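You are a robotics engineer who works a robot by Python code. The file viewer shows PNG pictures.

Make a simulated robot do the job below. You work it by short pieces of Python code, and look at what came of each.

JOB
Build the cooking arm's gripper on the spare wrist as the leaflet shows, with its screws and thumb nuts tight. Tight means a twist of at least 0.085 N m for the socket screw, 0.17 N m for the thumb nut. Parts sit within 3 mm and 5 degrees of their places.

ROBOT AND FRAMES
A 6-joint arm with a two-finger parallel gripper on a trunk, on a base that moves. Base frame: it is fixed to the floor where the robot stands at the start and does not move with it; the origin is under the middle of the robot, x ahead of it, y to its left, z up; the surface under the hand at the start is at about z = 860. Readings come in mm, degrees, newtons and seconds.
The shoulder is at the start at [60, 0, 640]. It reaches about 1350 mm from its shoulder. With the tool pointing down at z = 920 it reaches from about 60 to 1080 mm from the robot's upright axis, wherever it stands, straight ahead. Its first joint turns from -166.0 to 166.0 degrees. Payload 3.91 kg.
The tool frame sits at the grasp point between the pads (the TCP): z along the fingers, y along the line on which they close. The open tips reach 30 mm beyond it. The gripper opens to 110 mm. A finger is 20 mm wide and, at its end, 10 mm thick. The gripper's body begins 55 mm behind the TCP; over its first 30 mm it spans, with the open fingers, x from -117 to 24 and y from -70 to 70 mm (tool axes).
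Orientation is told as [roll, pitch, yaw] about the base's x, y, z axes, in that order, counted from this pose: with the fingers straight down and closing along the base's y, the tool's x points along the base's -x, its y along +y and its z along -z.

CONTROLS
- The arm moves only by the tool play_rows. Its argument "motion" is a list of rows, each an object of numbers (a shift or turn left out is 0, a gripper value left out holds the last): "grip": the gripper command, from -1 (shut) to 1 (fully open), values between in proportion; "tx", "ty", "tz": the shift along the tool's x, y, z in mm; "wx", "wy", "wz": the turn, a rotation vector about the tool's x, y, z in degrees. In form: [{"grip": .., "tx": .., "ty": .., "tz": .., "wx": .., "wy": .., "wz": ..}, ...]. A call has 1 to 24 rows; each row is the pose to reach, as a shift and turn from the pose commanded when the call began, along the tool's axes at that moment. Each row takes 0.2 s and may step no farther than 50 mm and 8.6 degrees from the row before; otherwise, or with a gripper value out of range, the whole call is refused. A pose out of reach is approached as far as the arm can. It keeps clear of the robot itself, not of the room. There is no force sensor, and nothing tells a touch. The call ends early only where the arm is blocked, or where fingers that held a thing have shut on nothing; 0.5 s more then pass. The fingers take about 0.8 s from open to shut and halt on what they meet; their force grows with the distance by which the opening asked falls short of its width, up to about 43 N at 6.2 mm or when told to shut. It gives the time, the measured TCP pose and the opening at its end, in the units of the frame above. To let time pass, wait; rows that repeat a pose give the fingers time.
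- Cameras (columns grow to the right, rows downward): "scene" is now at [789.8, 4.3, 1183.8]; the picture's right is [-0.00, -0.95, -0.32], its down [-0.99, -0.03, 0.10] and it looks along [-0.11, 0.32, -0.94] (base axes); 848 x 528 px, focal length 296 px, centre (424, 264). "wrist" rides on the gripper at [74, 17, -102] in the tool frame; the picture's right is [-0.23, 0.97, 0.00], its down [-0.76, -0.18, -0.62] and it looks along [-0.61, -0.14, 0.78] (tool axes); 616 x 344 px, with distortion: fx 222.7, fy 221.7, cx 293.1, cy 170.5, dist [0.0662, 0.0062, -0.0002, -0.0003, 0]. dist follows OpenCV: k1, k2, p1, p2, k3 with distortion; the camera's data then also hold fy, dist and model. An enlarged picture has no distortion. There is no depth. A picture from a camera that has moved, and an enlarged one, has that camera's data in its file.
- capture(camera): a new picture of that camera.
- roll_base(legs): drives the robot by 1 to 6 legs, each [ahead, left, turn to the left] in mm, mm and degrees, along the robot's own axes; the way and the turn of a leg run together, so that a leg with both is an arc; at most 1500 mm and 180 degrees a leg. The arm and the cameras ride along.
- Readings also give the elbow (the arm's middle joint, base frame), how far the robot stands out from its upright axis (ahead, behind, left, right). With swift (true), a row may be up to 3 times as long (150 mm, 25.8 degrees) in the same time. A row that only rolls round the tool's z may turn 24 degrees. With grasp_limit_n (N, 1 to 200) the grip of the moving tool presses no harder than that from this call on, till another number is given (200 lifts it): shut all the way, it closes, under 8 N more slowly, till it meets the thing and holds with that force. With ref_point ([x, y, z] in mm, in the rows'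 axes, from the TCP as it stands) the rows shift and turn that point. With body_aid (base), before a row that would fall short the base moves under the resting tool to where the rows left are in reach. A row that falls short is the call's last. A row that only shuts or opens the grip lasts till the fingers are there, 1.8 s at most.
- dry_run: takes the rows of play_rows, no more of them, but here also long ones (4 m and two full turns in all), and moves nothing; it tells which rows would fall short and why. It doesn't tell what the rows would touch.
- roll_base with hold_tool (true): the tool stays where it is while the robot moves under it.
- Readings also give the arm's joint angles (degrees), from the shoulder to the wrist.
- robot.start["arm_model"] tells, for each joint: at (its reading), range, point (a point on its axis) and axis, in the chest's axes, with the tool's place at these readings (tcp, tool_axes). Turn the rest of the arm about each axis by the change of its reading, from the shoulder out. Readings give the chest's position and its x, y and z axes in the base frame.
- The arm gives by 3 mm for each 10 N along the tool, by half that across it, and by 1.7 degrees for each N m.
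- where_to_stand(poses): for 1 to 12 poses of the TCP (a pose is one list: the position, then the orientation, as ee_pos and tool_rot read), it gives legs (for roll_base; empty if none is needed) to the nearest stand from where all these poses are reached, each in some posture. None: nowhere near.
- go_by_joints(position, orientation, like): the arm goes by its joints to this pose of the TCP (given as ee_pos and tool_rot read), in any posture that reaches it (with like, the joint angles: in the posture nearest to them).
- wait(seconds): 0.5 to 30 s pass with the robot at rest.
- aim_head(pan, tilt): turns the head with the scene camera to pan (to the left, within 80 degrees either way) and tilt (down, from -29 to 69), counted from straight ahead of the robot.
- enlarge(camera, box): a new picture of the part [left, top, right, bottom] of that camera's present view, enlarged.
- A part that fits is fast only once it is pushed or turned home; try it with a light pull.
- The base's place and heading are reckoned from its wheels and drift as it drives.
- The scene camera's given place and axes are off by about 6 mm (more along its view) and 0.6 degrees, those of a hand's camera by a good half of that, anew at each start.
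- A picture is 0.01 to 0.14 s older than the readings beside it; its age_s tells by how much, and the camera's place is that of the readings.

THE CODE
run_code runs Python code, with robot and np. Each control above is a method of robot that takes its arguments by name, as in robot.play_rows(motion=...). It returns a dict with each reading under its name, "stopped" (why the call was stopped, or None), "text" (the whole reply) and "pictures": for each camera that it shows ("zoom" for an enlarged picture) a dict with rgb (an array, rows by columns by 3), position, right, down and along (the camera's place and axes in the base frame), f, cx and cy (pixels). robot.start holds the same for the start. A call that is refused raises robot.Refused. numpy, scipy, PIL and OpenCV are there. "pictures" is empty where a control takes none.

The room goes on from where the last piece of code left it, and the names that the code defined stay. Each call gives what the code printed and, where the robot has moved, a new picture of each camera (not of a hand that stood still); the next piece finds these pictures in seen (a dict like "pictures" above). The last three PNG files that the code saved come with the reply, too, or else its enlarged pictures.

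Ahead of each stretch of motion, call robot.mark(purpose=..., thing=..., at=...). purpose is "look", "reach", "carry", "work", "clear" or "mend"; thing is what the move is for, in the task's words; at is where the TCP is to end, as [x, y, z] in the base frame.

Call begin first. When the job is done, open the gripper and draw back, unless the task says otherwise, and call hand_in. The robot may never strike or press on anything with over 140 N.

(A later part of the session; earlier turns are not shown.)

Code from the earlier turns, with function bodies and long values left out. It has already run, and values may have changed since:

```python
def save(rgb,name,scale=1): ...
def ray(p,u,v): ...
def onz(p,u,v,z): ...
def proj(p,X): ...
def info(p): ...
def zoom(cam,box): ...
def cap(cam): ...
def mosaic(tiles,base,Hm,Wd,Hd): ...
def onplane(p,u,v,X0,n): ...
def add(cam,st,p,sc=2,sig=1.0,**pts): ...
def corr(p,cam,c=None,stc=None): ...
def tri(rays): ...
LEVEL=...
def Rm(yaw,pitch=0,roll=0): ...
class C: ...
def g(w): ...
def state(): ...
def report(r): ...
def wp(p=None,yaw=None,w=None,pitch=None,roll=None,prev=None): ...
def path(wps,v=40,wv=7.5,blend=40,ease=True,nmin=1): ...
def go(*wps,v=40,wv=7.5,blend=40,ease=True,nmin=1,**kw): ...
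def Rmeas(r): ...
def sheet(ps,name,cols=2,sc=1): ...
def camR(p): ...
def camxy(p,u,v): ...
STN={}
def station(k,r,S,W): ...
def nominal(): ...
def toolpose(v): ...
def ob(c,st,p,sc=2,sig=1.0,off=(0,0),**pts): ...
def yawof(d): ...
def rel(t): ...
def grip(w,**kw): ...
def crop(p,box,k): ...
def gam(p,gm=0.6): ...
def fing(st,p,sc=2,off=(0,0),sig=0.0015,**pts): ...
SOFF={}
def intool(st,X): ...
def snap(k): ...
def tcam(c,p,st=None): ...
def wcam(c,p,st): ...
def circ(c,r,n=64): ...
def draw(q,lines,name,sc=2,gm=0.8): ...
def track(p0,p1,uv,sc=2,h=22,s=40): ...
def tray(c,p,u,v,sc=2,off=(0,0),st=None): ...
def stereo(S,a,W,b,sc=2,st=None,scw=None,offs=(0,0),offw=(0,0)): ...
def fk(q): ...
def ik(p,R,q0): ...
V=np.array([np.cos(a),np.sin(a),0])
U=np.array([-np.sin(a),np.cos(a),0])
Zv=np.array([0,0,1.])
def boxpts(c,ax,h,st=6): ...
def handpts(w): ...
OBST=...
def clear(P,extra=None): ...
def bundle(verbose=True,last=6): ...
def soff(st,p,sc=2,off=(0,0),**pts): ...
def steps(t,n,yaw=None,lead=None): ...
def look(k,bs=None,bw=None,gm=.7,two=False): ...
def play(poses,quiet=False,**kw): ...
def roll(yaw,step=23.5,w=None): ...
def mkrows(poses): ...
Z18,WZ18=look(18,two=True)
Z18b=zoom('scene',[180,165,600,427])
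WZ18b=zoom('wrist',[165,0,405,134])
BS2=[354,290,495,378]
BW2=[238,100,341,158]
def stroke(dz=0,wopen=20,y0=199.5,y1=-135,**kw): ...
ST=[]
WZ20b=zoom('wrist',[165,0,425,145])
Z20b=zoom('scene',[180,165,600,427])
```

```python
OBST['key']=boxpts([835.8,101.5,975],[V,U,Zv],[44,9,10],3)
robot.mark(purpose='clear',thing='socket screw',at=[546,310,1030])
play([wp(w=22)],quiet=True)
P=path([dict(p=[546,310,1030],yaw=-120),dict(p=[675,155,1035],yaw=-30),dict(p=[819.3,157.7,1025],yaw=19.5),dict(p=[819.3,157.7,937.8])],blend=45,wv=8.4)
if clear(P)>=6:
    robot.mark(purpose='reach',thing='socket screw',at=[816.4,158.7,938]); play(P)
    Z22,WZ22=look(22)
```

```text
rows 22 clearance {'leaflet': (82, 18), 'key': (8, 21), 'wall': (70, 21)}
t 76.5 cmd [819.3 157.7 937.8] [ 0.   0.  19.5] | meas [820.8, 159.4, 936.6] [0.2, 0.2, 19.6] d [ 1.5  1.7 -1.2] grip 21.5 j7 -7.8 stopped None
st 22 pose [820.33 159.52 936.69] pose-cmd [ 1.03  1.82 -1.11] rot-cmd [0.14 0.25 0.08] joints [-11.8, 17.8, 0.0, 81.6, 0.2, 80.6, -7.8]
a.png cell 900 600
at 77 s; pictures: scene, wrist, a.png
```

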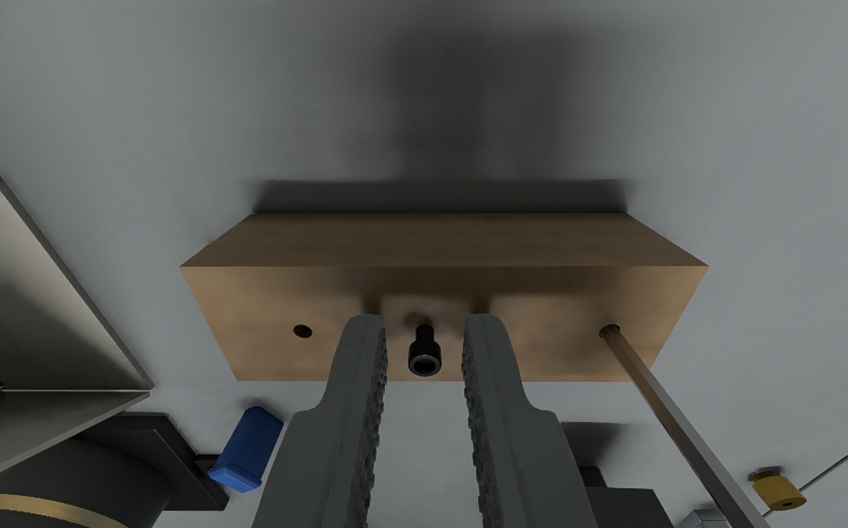

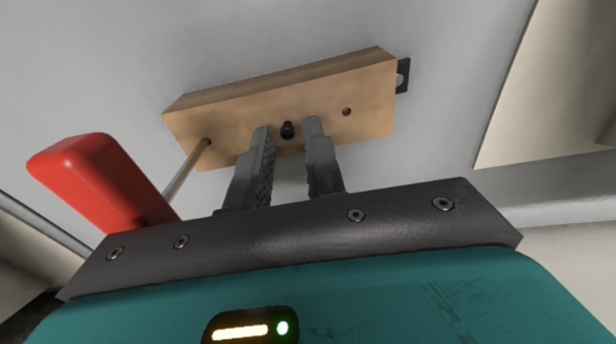

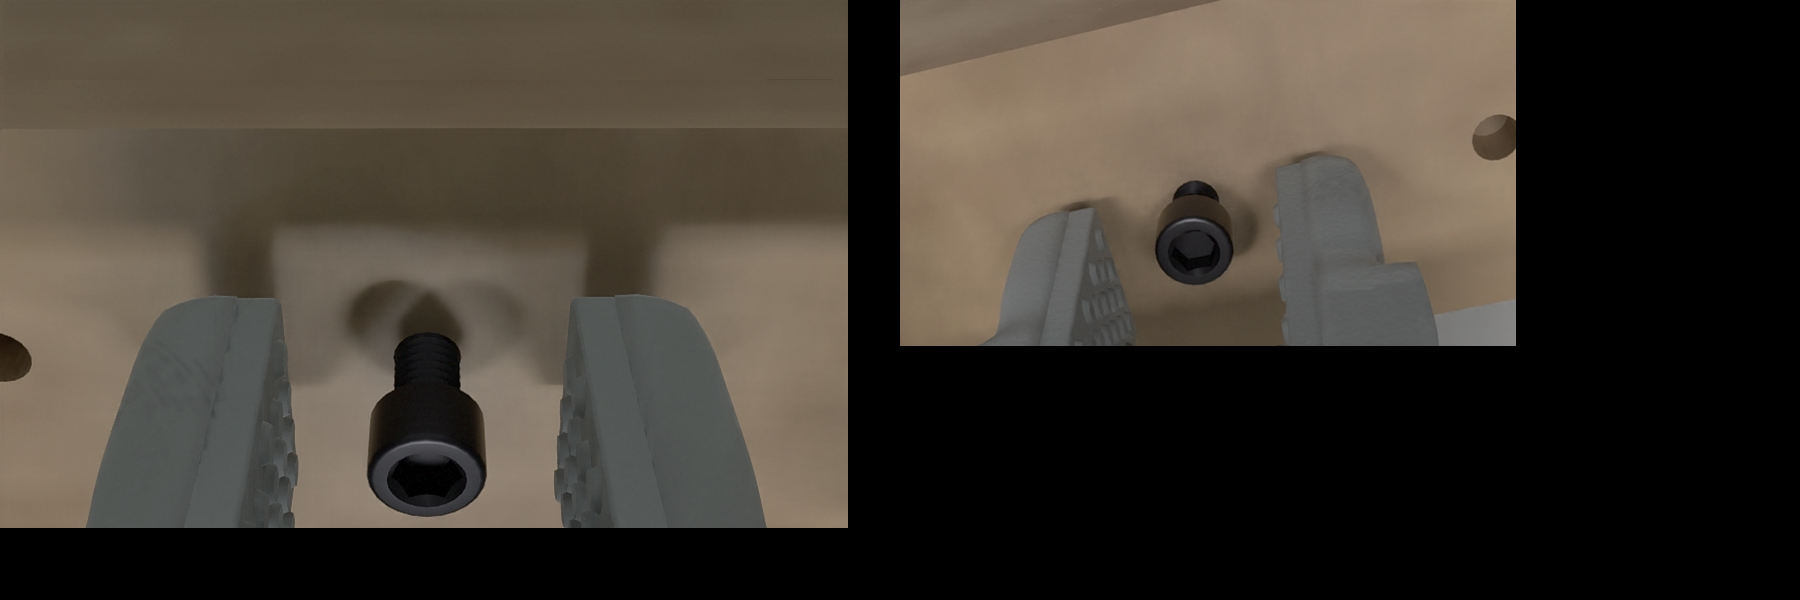

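```python
def soffm(st):
    j=np.radians(C.last['joint angles'][-1]); SOFF[st]=np.array([1,np.cos(j),np.sin(j)])@SOM; return SOFF[st]
J7={3:-2.4,4:-57.2,5:-56.9,6:0.6,7:12.7,11:-4.7,14:-76.6,18:-166.9,20:168.2}; YW={k:STN[k]['cmd'][3] for k in J7}
for nm,D in (('j7',J7),('yaw',YW)):
    A=np.array([[1,np.cos(np.radians(D[k])),np.sin(np.radians(D[k]))] for k in D]); Y=np.array([SOFF[k] for k in D]); M=np.linalg.lstsq(A,Y,rcond=None)[0]; print(nm,M,np.abs(A@M-Y).max(0))
SOM=M
def soffm(st):
    j=np.radians(STN[st]['cmd'][3]); SOFF[st]=np.array([1,np.cos(j),np.sin(j)])@SOM; return SOFF[st]
_snap=snap
def snap(k):
    o=_snap(k); soffm(k); return o
print(soffm(22)); soff(22,Z22,sc=1,nL=(280,300),nR=(572,299))
hd=stereo(Z22,(427,479),WZ22,(1194,252),sc=1,st=22,offw=(900,0)); print(hd)
Z22k=zoom('scene',[560,300,848,479]); WZ22k=zoom('wrist',[20,110,250,239])
play([wp(p=rel([0.5*hd[0]*f,0.4*hd[1]*f,-0.5*f]),w=21) for f in (0.5,1)])
Z23,WZ23=look(23)
```

```text
j7 [[ 0.29 -0.67  0.02]
 [-0.09  1.31 -0.  ]
 [ 1.24 -0.07  0.03]] [0.38 0.45 0.15]
yaw [[ 0.11 -0.69  0.02]
 [ 0.42  1.23 -0.01]
 [-1.24  0.41 -0.01]] [0.1  0.04 0.16]
[0.1  0.61 0.01]
soff 22 [0.11 0.61 0.05]
[ 3.91 -0.04 23.16  0.  ]
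t 77.4 cmd [817.46 157.03 938.3 ] [ 0.   0.  19.5] | meas [815.9, 158.0, 937.9] [0.2, 0.2, 19.6] d [-1.56  0.97 -0.4 ] grip 21.5 j7 -7.8 stopped None
st 23 pose [816.31 157.99 937.98] pose-cmd [-1.15  0.96 -0.32] rot-cmd [0.14 0.29 0.06] joints [-11.8, 17.4, 0.0, 82.1, 0.2, 80.5, -7.8]
a.png cell 900 600
at 77 s; pictures: scene, wrist, a.png
```

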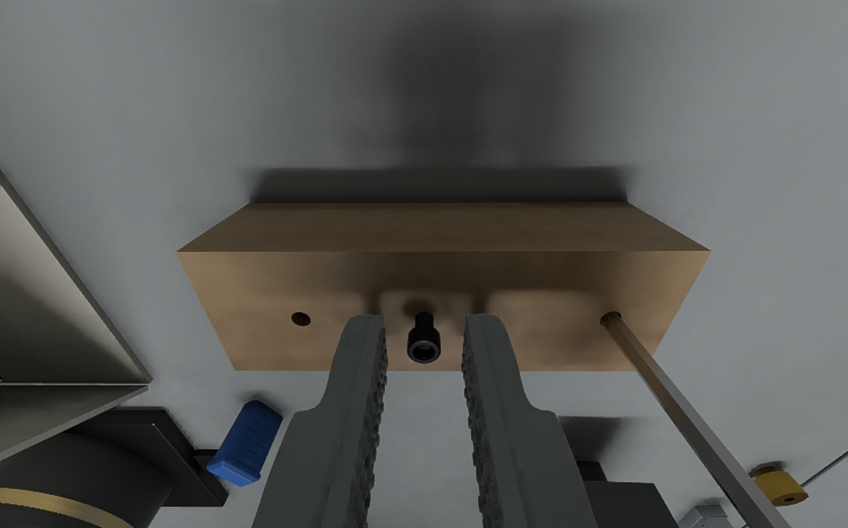

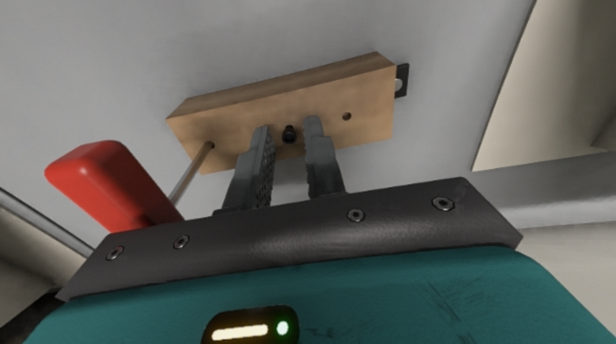

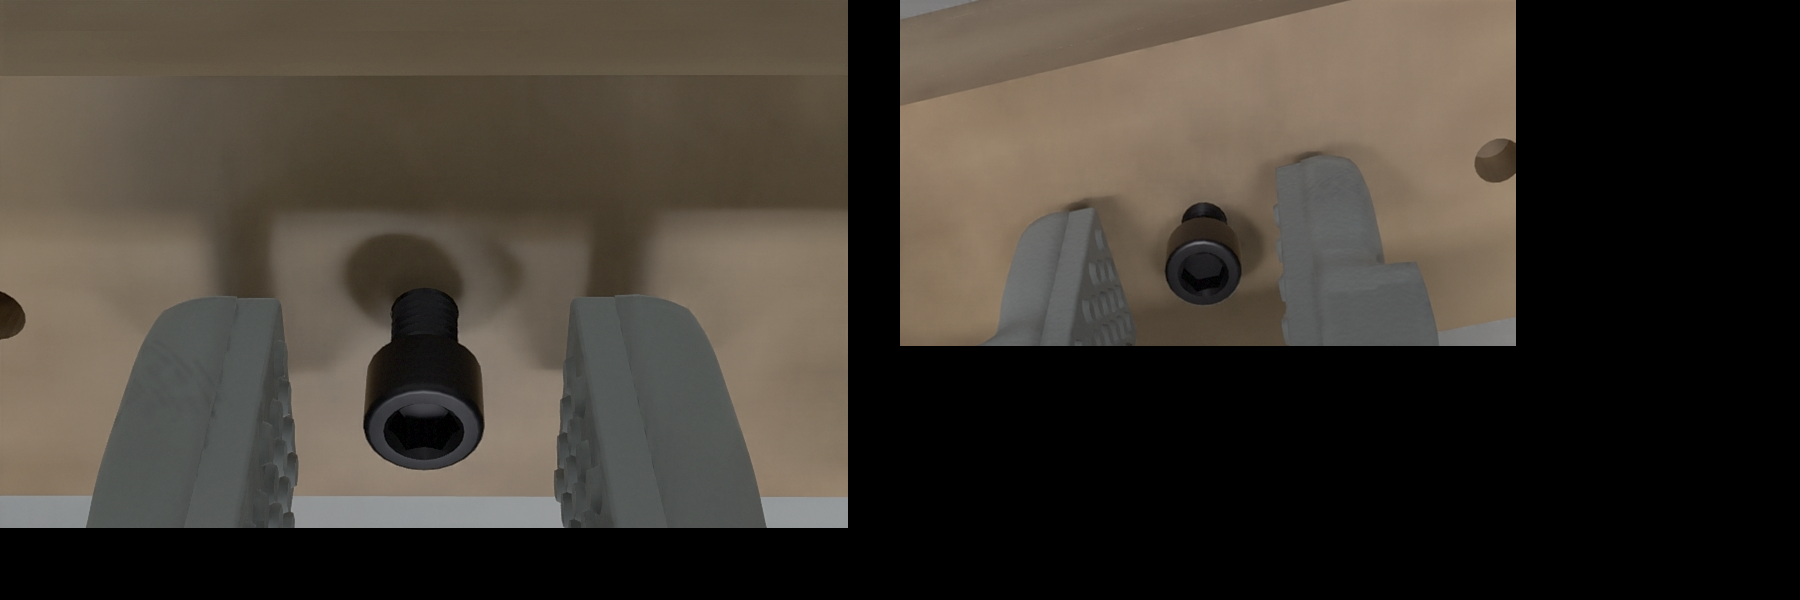

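```python
print(stereo(Z23,(424,432),WZ23,(1203.5,273),sc=1,st=23,offw=(900,0)))
grip(0,grasp_limit_n=200)
robot.mark(purpose='carry',thing='socket screw',at=[611.5,335.4,987])
P0=[wp(p=rel([0,0,-z])) for z in (3,9,20)]
st0=state(); C.p=P0[-1][:3]
P=path([dict(p=[817.5,157,1030],yaw=30),dict(p=[660,170,1035],yaw=105),dict(p=[613.2,334.2,1030],yaw=193),dict(p=[613.2,334.2,1004],yaw=199)],blend=45,wv=8.5)
C.p=st0[:3]; P=np.vstack([P0,P])
if clear(P,extra=[[0,0,47]])>=6:
    play(P[:3],quiet=True) if len(P)>24 and len(P)<=27 else None
    rest=P[3:] if 24<len(P)<=27 else P
    for i in range(0,len(rest),24): play(rest[i:i+24])
    Z24,WZ24=look(24,two=True)
```

```text
[-0.01  0.19 24.51  0.02]
t 77.9 cmd [817.46 157.03 938.3 ] [ 0.   0.  19.5] | meas [815.6, 158.1, 939.6] [0.2, 0.3, 19.6] d [-1.86  1.07  1.3 ] grip 8.6 j7 -7.8 stopped None
rows 27 clearance {'leaflet': (57, 9), 'key': (9, 0), 'wall': (72, 3)}
t 84.2 cmd [ 613.2  334.2 1004. ] [  0.   0. 199.] | meas [611.3, 335.9, 1004.4] [-0.1, 0.1, -161.1] d [-1.9  1.7  0.4] grip 8.6 j7 -167.4 stopped None
st 24 pose [ 611.35  335.95 1004.18] pose-cmd [-1.85  1.75  0.18] rot-cmd [ 0.1   0.03 -0.16] joints [-31.4, 4.5, 0.0, 91.9, 0.1, 83.4, -167.4]
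at 84 s; pictures: scene, wrist, a.png, b.png
```

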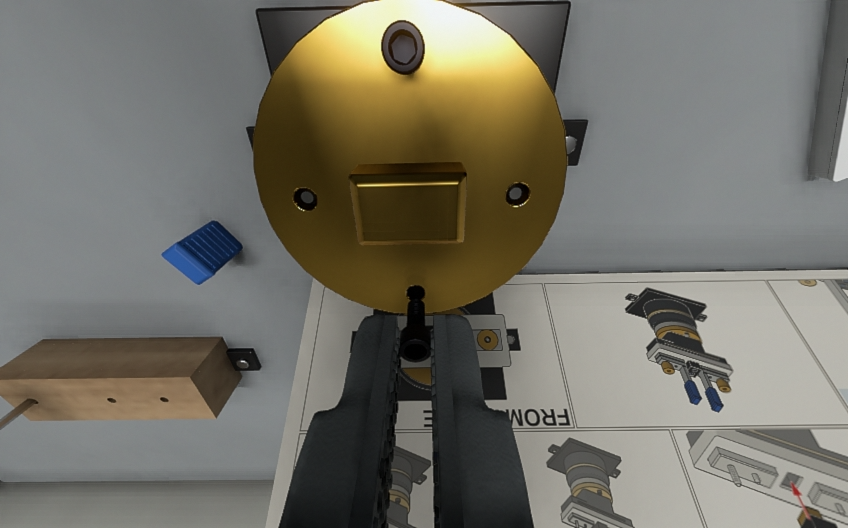

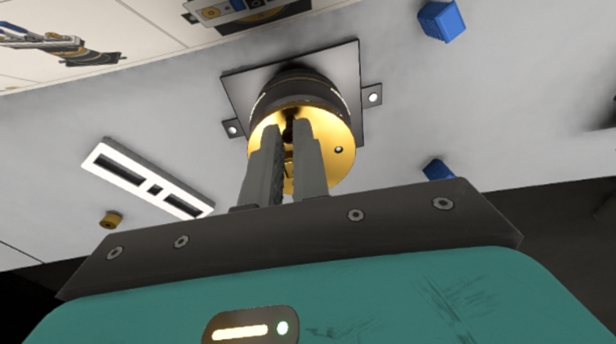

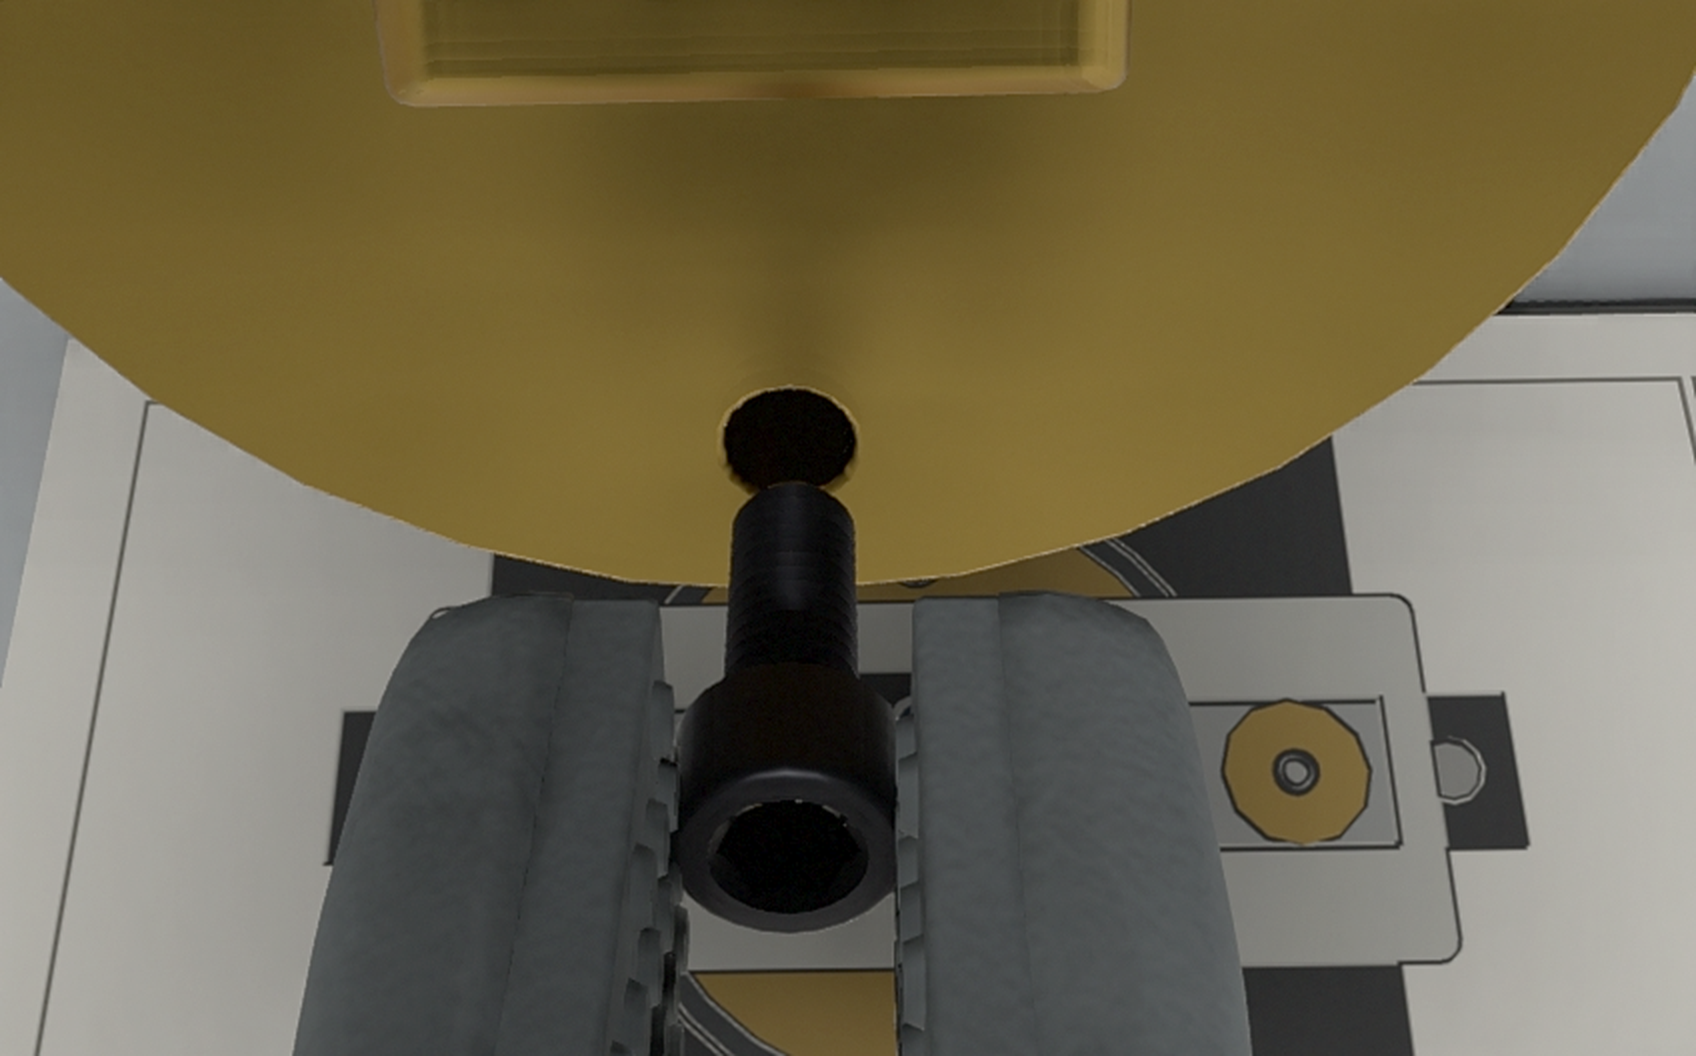

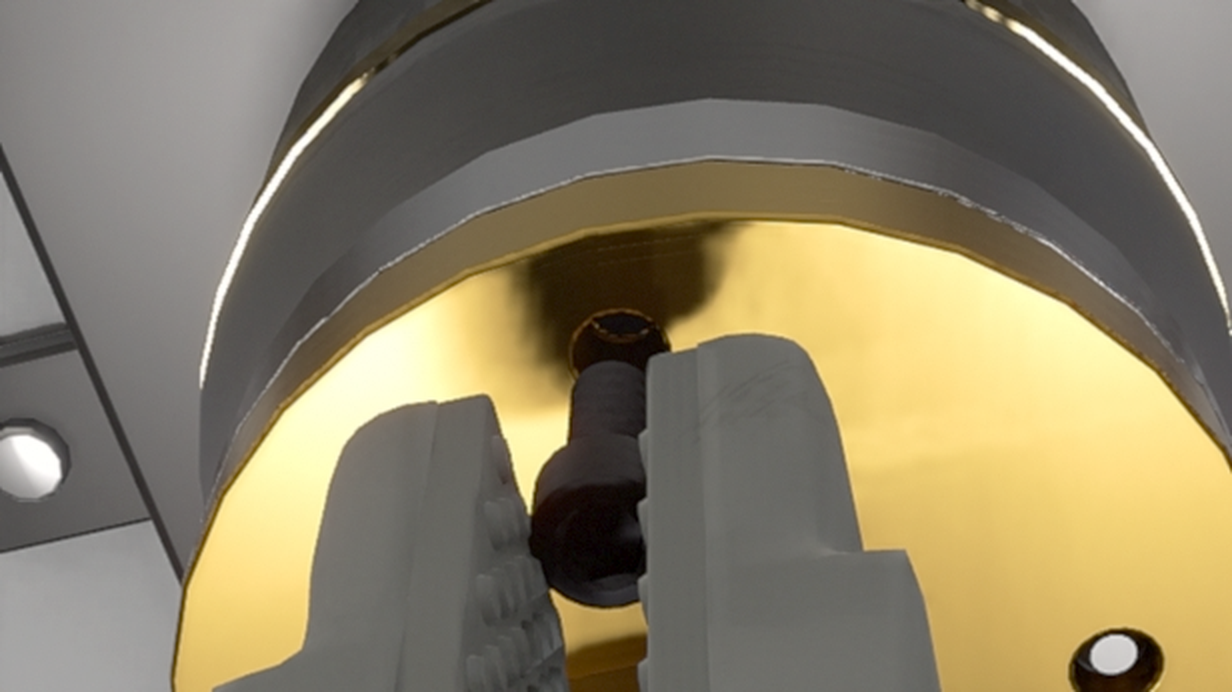

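```python
Z24h=zoom('scene',[333,5,474,93])
ho=stereo(Z24,(790,442),WZ24,(621,356),st=24); hd=stereo(Z24,(788,855),WZ24,(605,546),st=24); tp=stereo(Z24,(794,531),WZ24,(614,397),st=24); print(ho,hd,tp)
d=ho[:3]-tp[:3]; dz=ho[2]-hd[2]-10.8; print(d,dz)
if np.hypot(d[0],d[1])<1.5:
    play(steps([d[0]*.4,d[1]*.4,dz+0.8],5,lead=1))
    Z25,WZ25=look(25,BS2,BW2)
    save(gam(Z24h,.7)['rgb'],'b.png',2)
```

```text
[-0.41  0.7  52.45  0.15] [-0.18  0.02 24.85  0.02] [-0.15  0.33 45.52  0.13]
[-0.26  0.38  6.93] 16.803911606761346
t 85.4 cmd [613.15 334.02 986.4 ] [  0.   0. 199.] | meas [612.3, 335.0, 987.8] [-0.1, 0.1, -161.1] d [-0.85  0.98  1.4 ] grip 8.6 j7 -167.5 stopped None
st 25 pose [611.84 335.07 987.46] pose-cmd [-1.31  1.05  1.07] rot-cmd [ 0.16  0.02 -0.2 ] joints [-31.3, 4.5, 0.0, 93.6, 0.1, 81.6, -167.5]
a.png cell 900 600
at 85 s; pictures: scene, wrist, a.png, b.png
```

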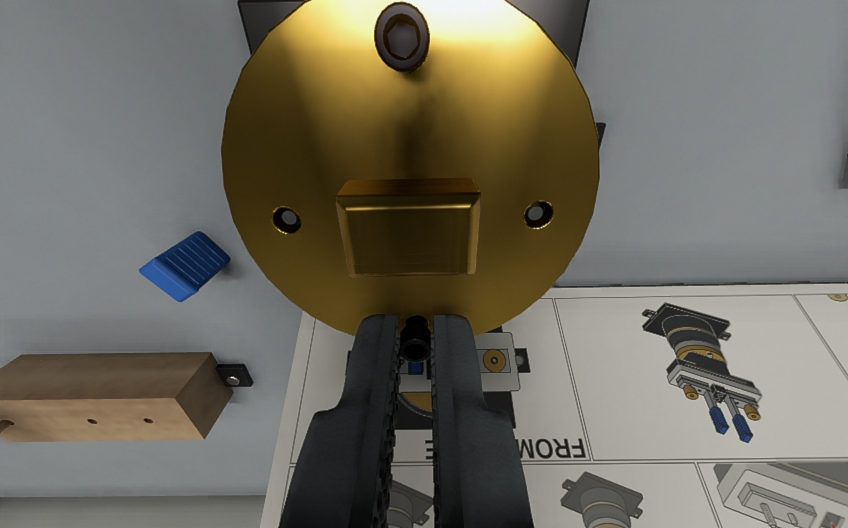

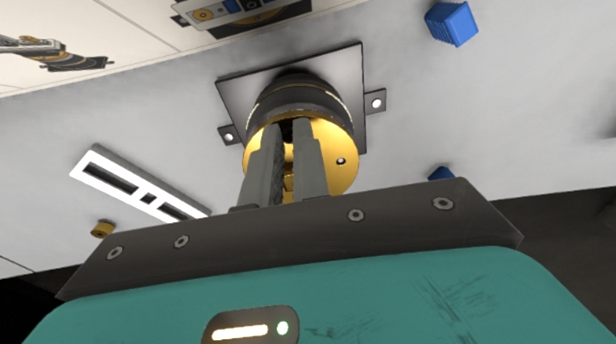

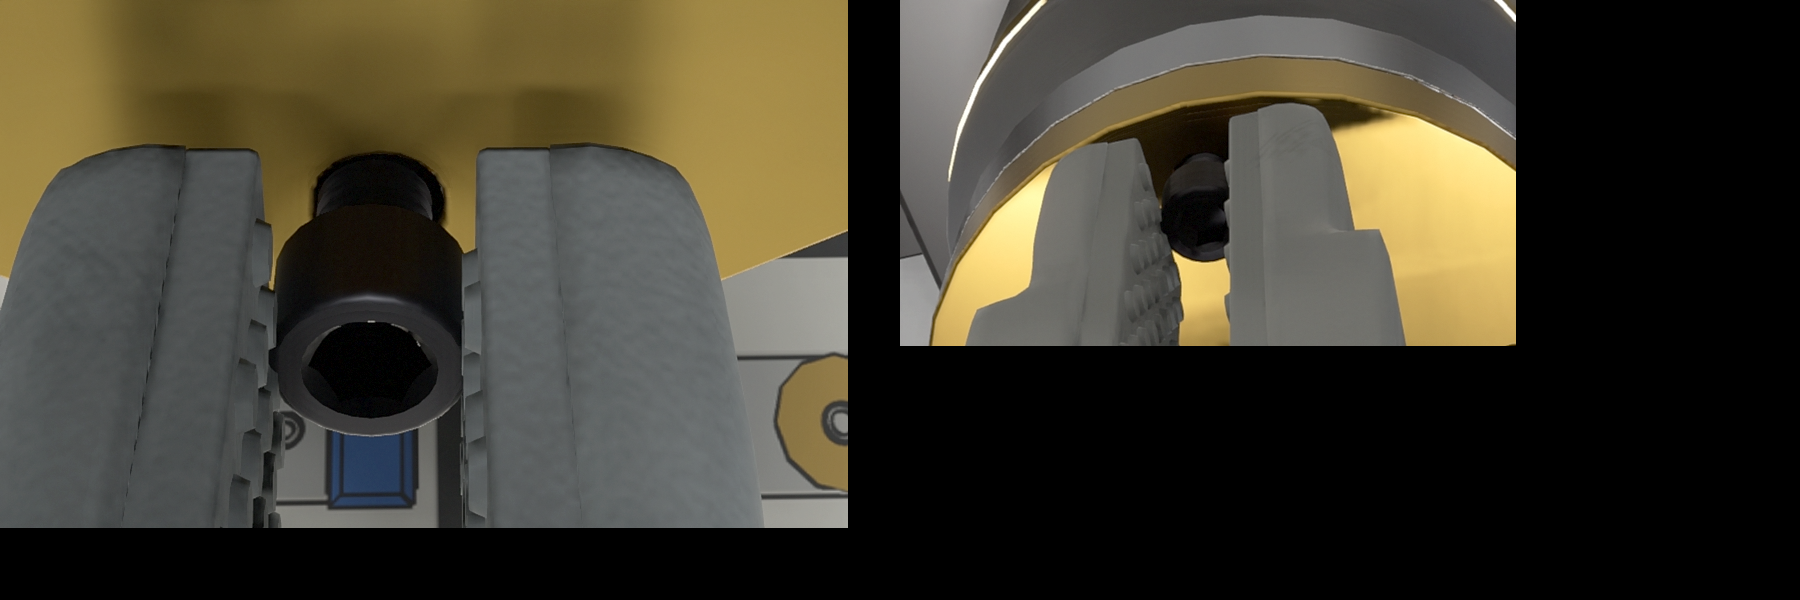

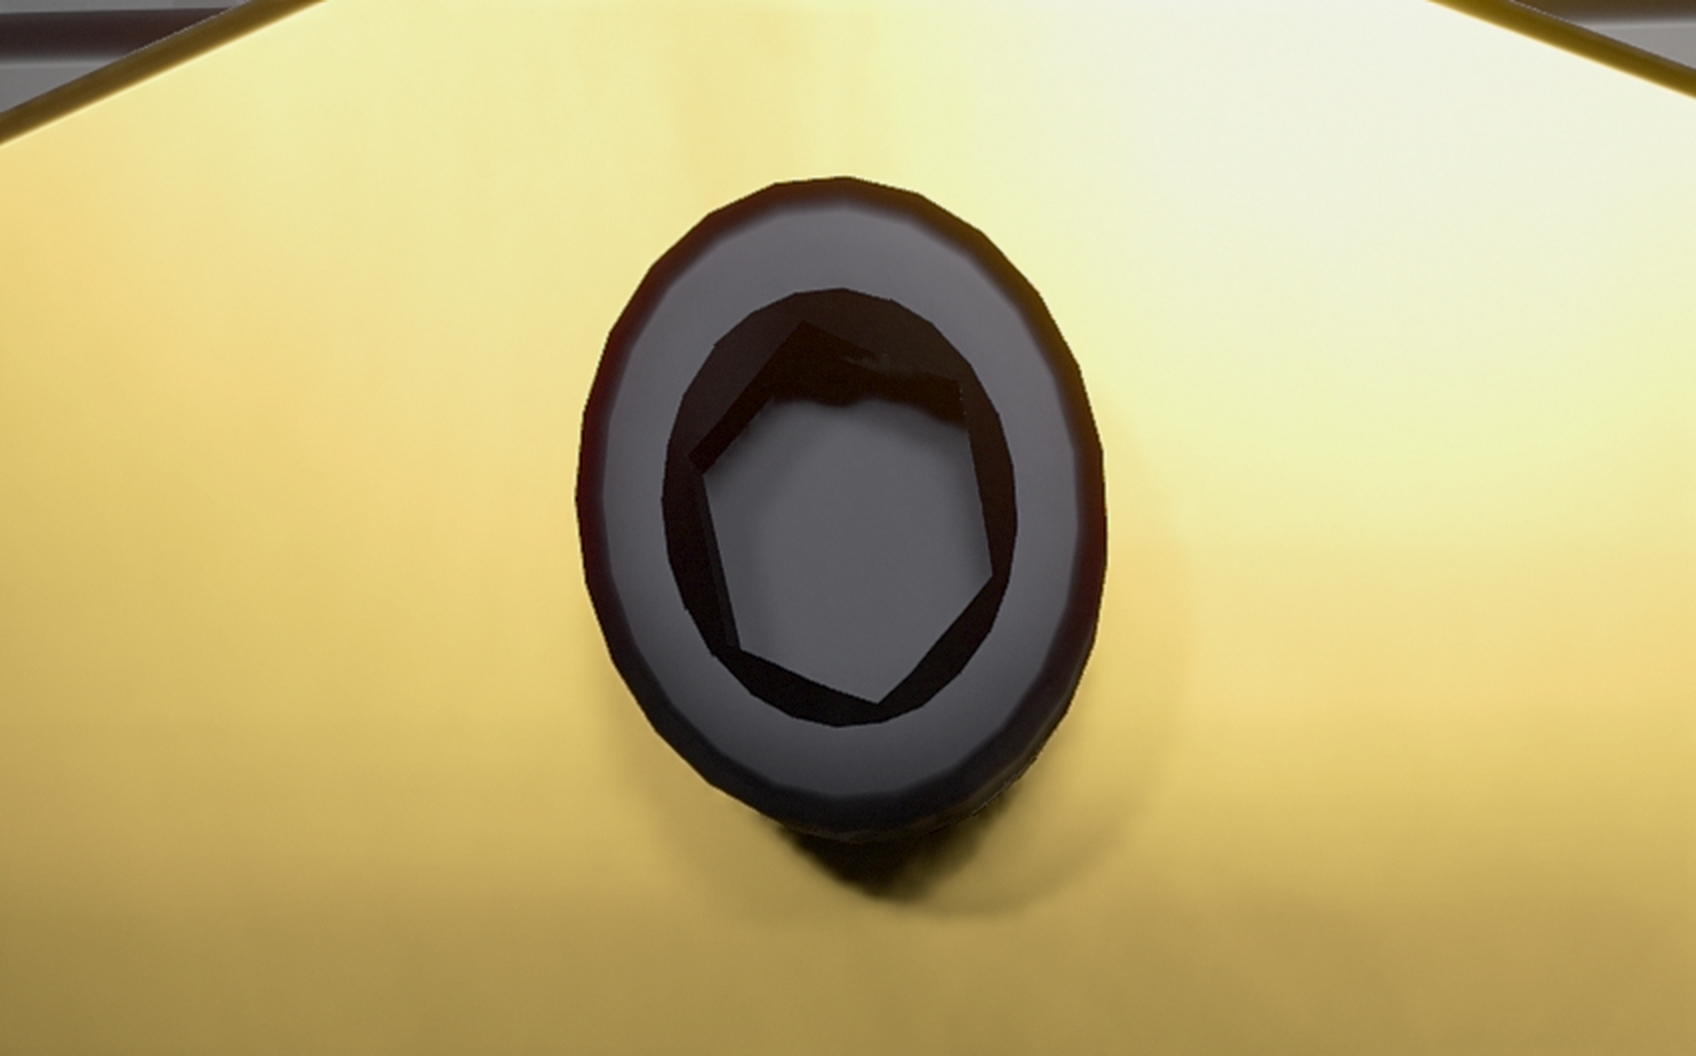

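```python
robot.mark(purpose='work',thing='socket screw',at=[611.5,335.4,984])
p1=C.p+[0,0,-1.0]
P=[wp(p=p1,yaw=192)]+[wp(p=p1,yaw=y) for y in np.linspace(192,-136,15)[1:]]
if clear(P)>15:
    play(P,grasp_limit_n=25)
    Z26,WZ26=look(26,BS2,BW2)
```

```text
rows 15 clearance {'leaflet': (42, 8)}
t 89.1 cmd [613.15 334.02 985.4 ] [   0.    0. -136.] | meas [611.8, 335.3, 986.4] [0.2, -0.1, -136.2] d [-1.35  1.28  1.  ] grip 8.9 j7 167.6 stopped None
st 26 pose [611.67 335.2  986.53] pose-cmd [-1.48  1.18  1.13] rot-cmd [-0.21 -0.09 -0.14] joints [-31.4, 4.6, 0.0, 93.6, -0.2, 81.6, 167.6]
a.png cell 900 600
at 89 s; pictures: scene, wrist, a.png
```

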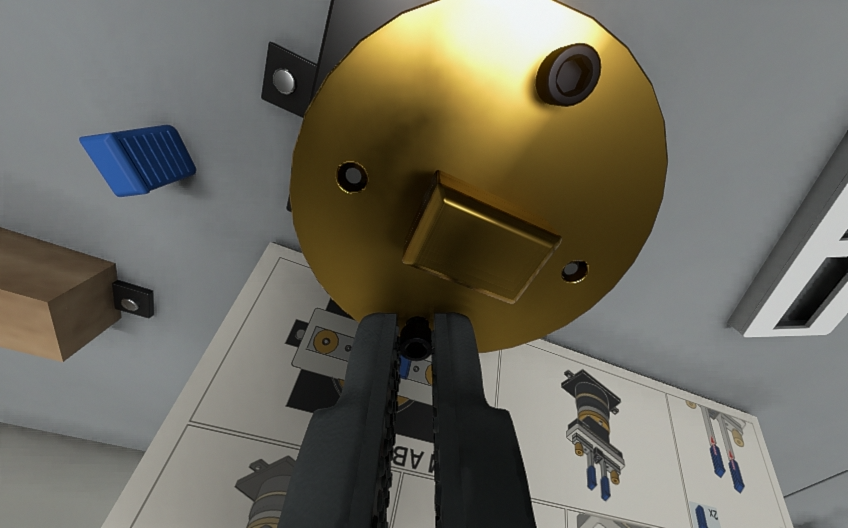

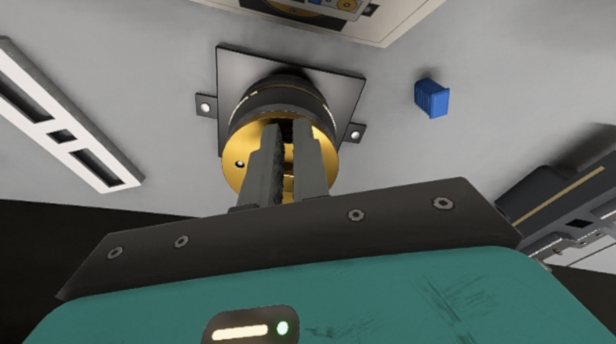

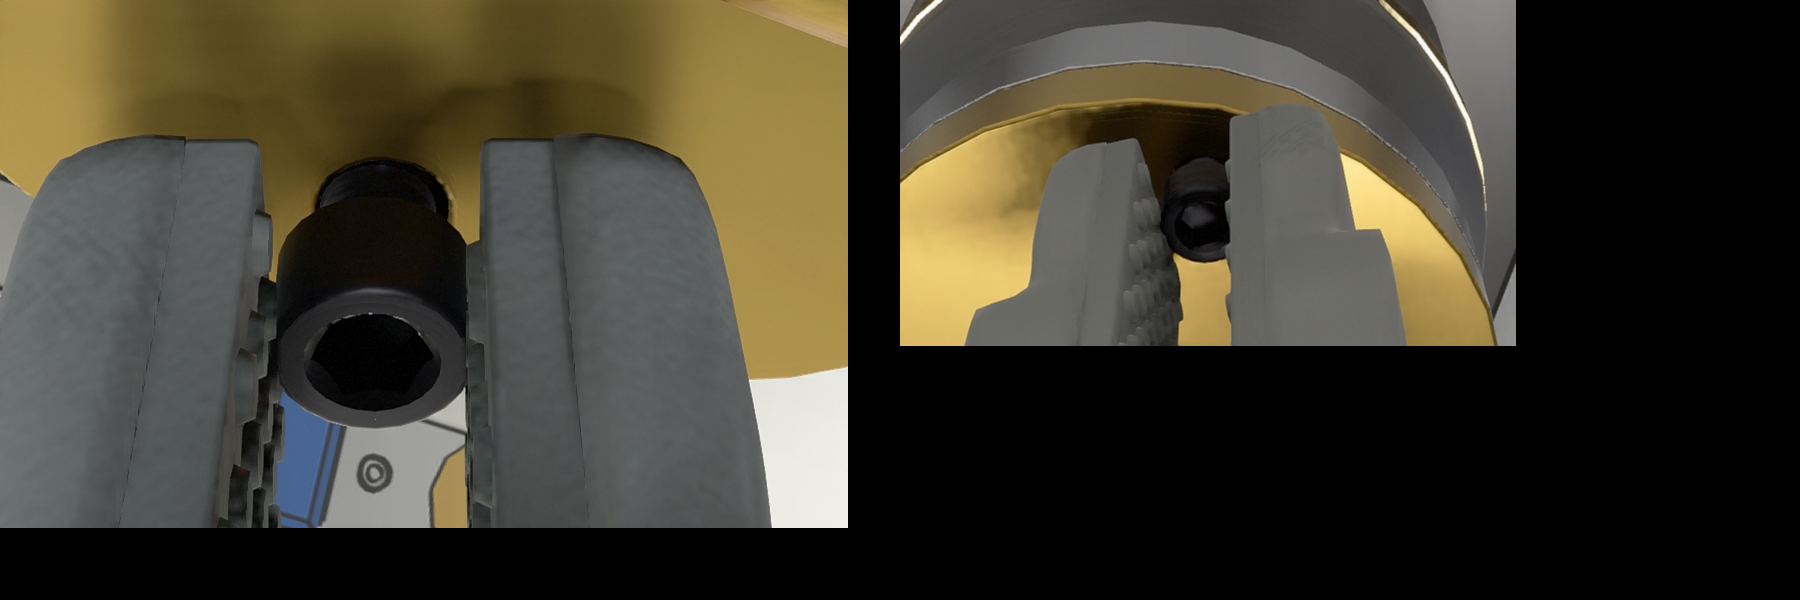

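```python
ST2=[]
for dz in (0.3,0.4,0.4,0.3): ST2.append(stroke(dz,y0=199,y1=-136))
S27,W27=snap(27)
sheet([gam(x,.5) for s_ in ST2[1:] for x in (s_[0],s_[2])],'a.png')
```

```text
open at [611.9, 336.1, 986.7]
t 97.3 cmd [613.15 334.02 985.1 ] [   0.    0. -136.] | meas [611.0, 335.2, 986.1] [0.2, -0.4, -136.2] d [-2.15  1.18  1.  ] grip 8.6 j7 167.8 stopped None
  open at [610.6, 334.7, 987.1]
t 105.6 cmd [613.15 334.02 984.7 ] [   0.    0. -136.] | meas [610.9, 335.1, 984.5] [0.3, -0.2, -136.4] d [-2.25  1.08 -0.2 ] grip 9.0 j7 167.9 stopped None
  open at [610.0, 334.4, 984.1]
t 113.8 cmd [613.15 334.02 984.3 ] [   0.    0. -136.] | meas [611.5, 335.4, 982.8] [0.3, 0.1, -136.2] d [-1.65  1.38 -1.5 ] grip 8.7 j7 167.6 stopped None
  open at [609.8, 334.8, 984.1]
t 122.1 cmd [613.15 334.02 984.  ] [   0.    0. -136.] | meas [610.0, 335.1, 984.0] [0.2, -0.1, -136.1] d [-3.15  1.08  0.  ] grip 7.8 j7 167.6 stopped None
st 27 pose [610.5  334.99 984.32] pose-cmd [-2.65  0.97  0.32] rot-cmd [-0.23 -0.07 -0.09] joints [-31.4, 4.5, 0.0, 93.9, -0.3, 81.4, 167.6]
a.png cell 900 600
at 122 s; pictures: scene, wrist, a.png
```

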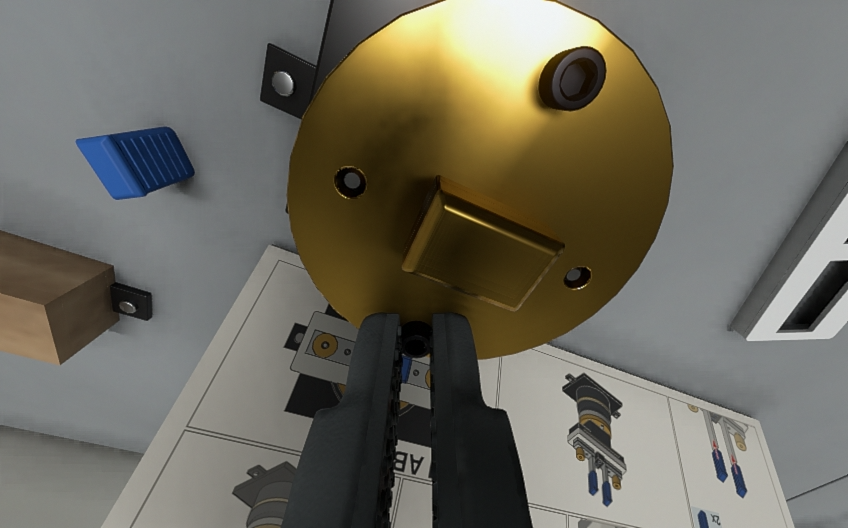

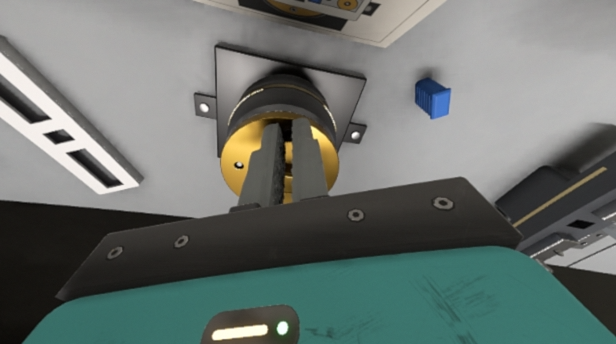

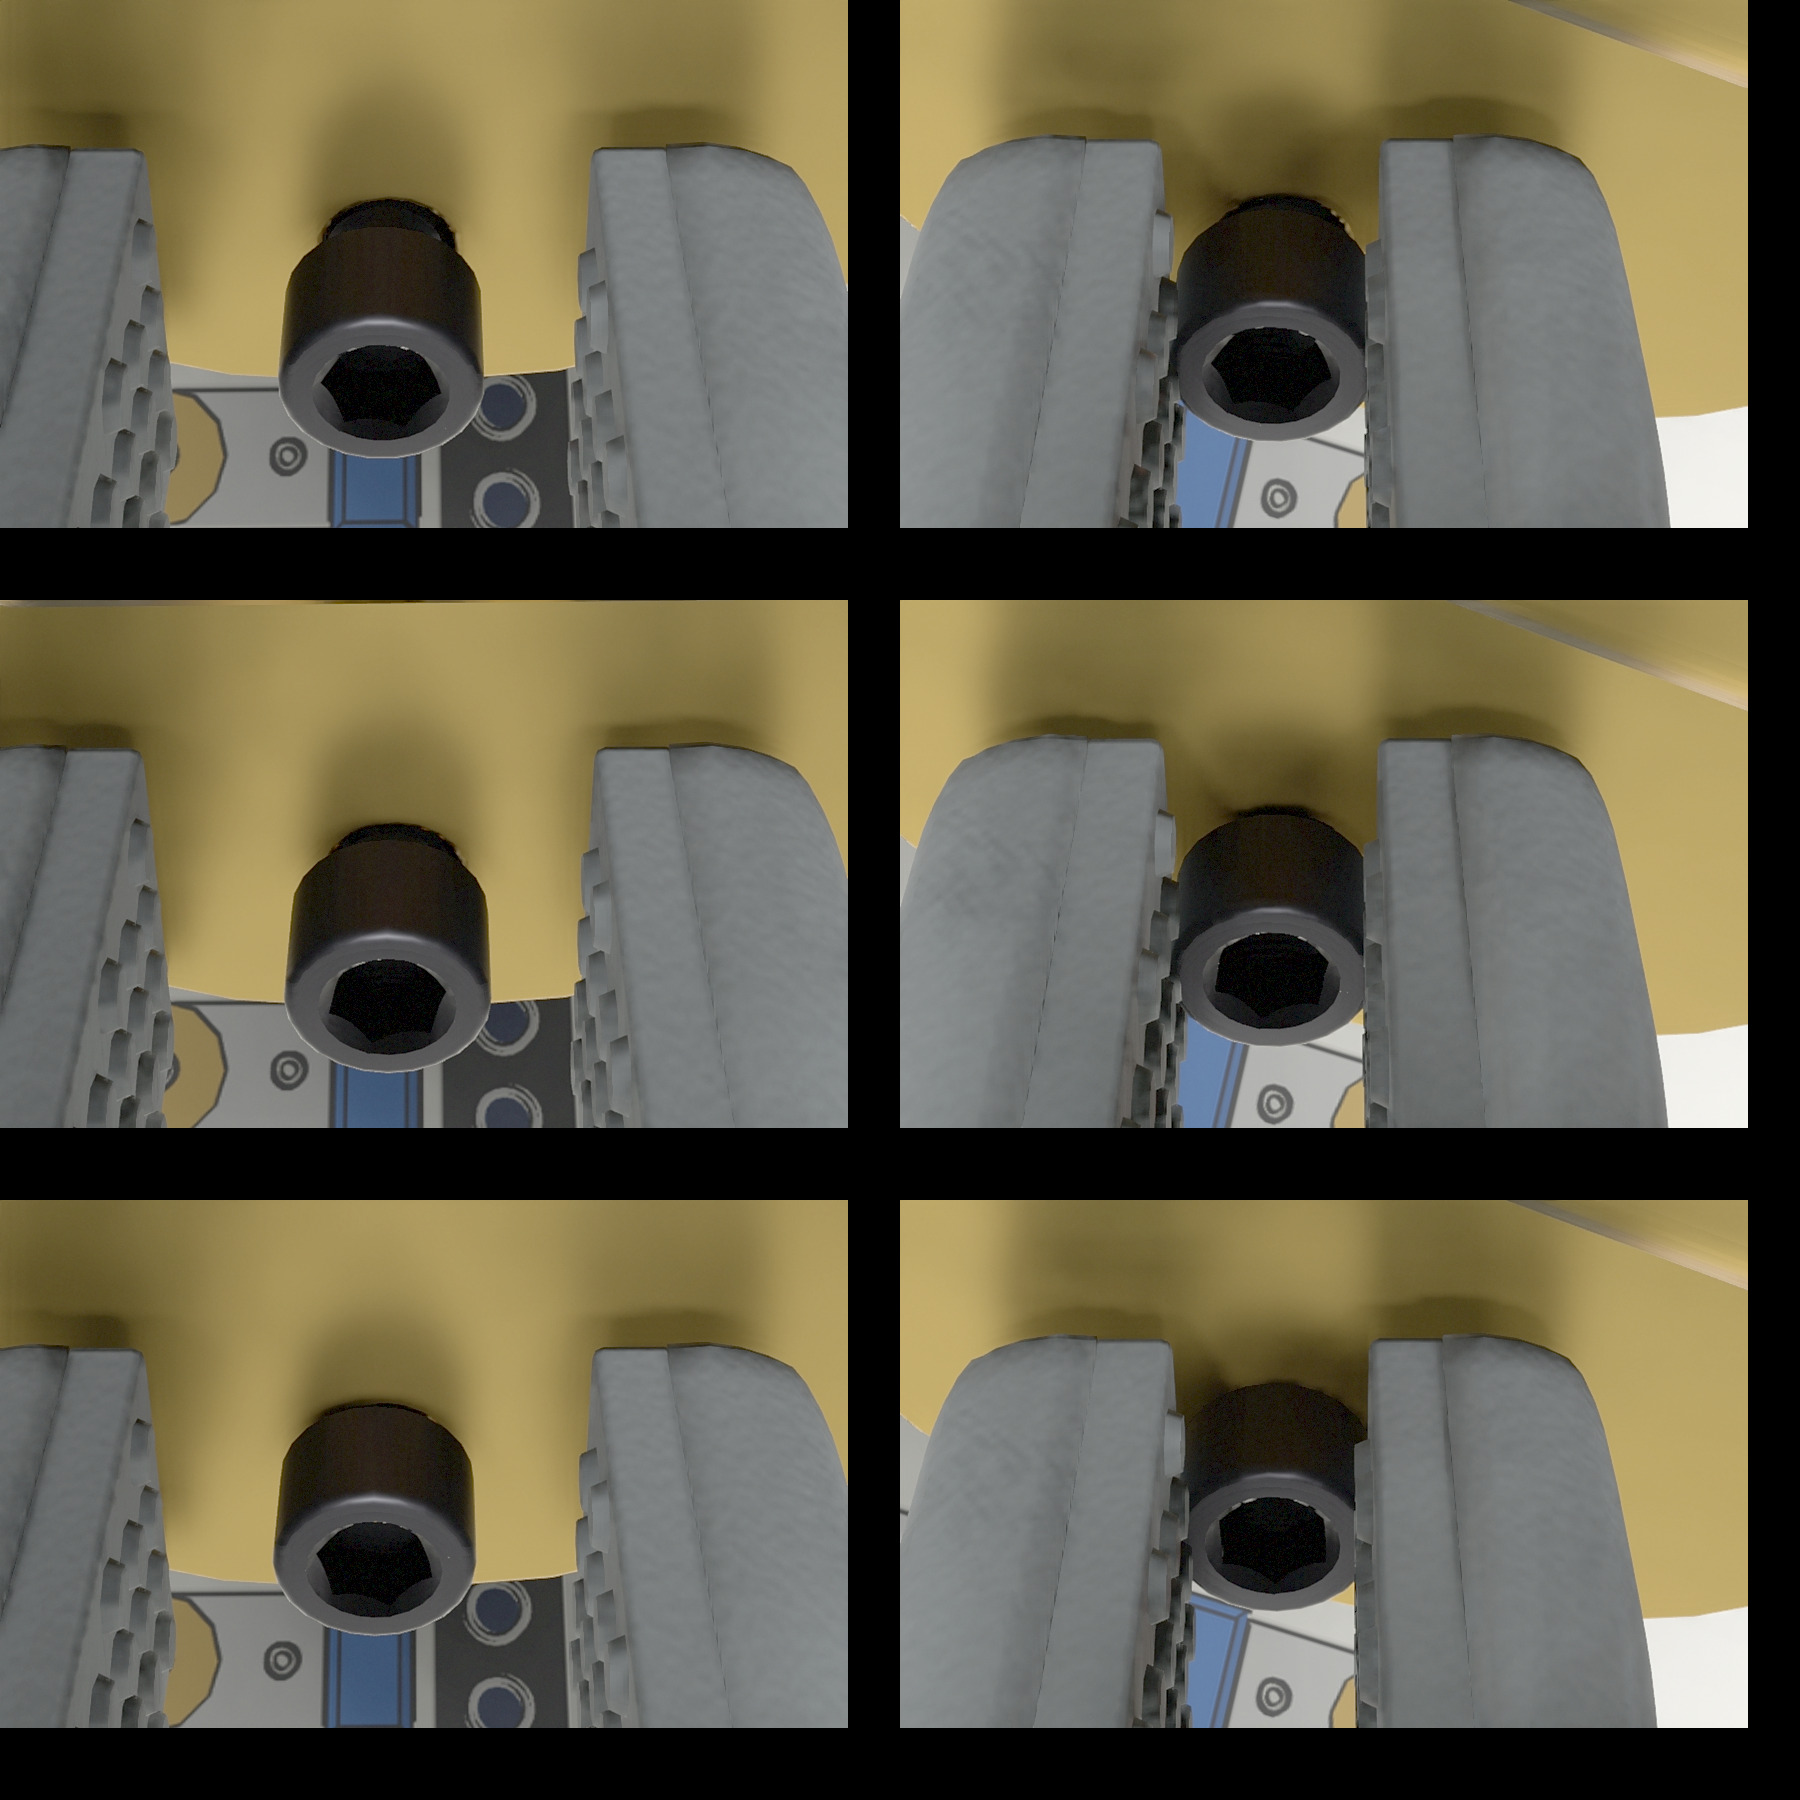

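```python
Z27h=zoom('scene',[500,35,641,123])
robot.mark(purpose='clear',thing='socket screw',at=[613,334,1030])
play([wp(w=22)],quiet=True)
Z27o=zoom('scene',BS2); WZ27o=zoom('wrist',BW2); snap(28)
P=path([dict(p=[613,334,1030],yaw=-120),dict(p=[690,140,1055],yaw=-30,w=36),dict(p=[836.5,100.5,1060],yaw=19.5),dict(p=[836.5,100.5,1022])],blend=45,wv=8.5)
if clear(P)>=6:
    robot.mark(purpose='reach',thing='hex key',at=[835.8,101.5,970]); play(P)
    Z29,WZ29=look(29,[184,160,664,459],[170,50,420,190],two=True)
```

```text
st 28 pose [610.08 334.5  984.78] pose-cmd [-3.07  0.47  0.78] rot-cmd [-0.28 -0.02 -0.17] joints [-31.4, 4.5, 0.0, 93.9, -0.3, 81.5, 167.6]
rows 21 clearance {'leaflet': (65, 0), 'key': (11, 20), 'wall': (73, 20)}
t 127.7 cmd [ 836.5  100.5 1022. ] [ 0.   0.  19.5] | meas [831.6, 101.7, 1022.5] [-0.1, -0.1, 19.4] d [-4.9  1.2  0.5] grip 34.7 j7 -11.9 stopped None
st 29 pose [ 832.86  101.32 1023.01] pose-cmd [-3.64  0.82  1.01] rot-cmd [-0.08 -0.05 -0.1 ] joints [-7.5, 18.0, 0.0, 72.4, -0.1, 89.4, -11.9]
at 128 s; pictures: scene, wrist, a.png, b.png
```

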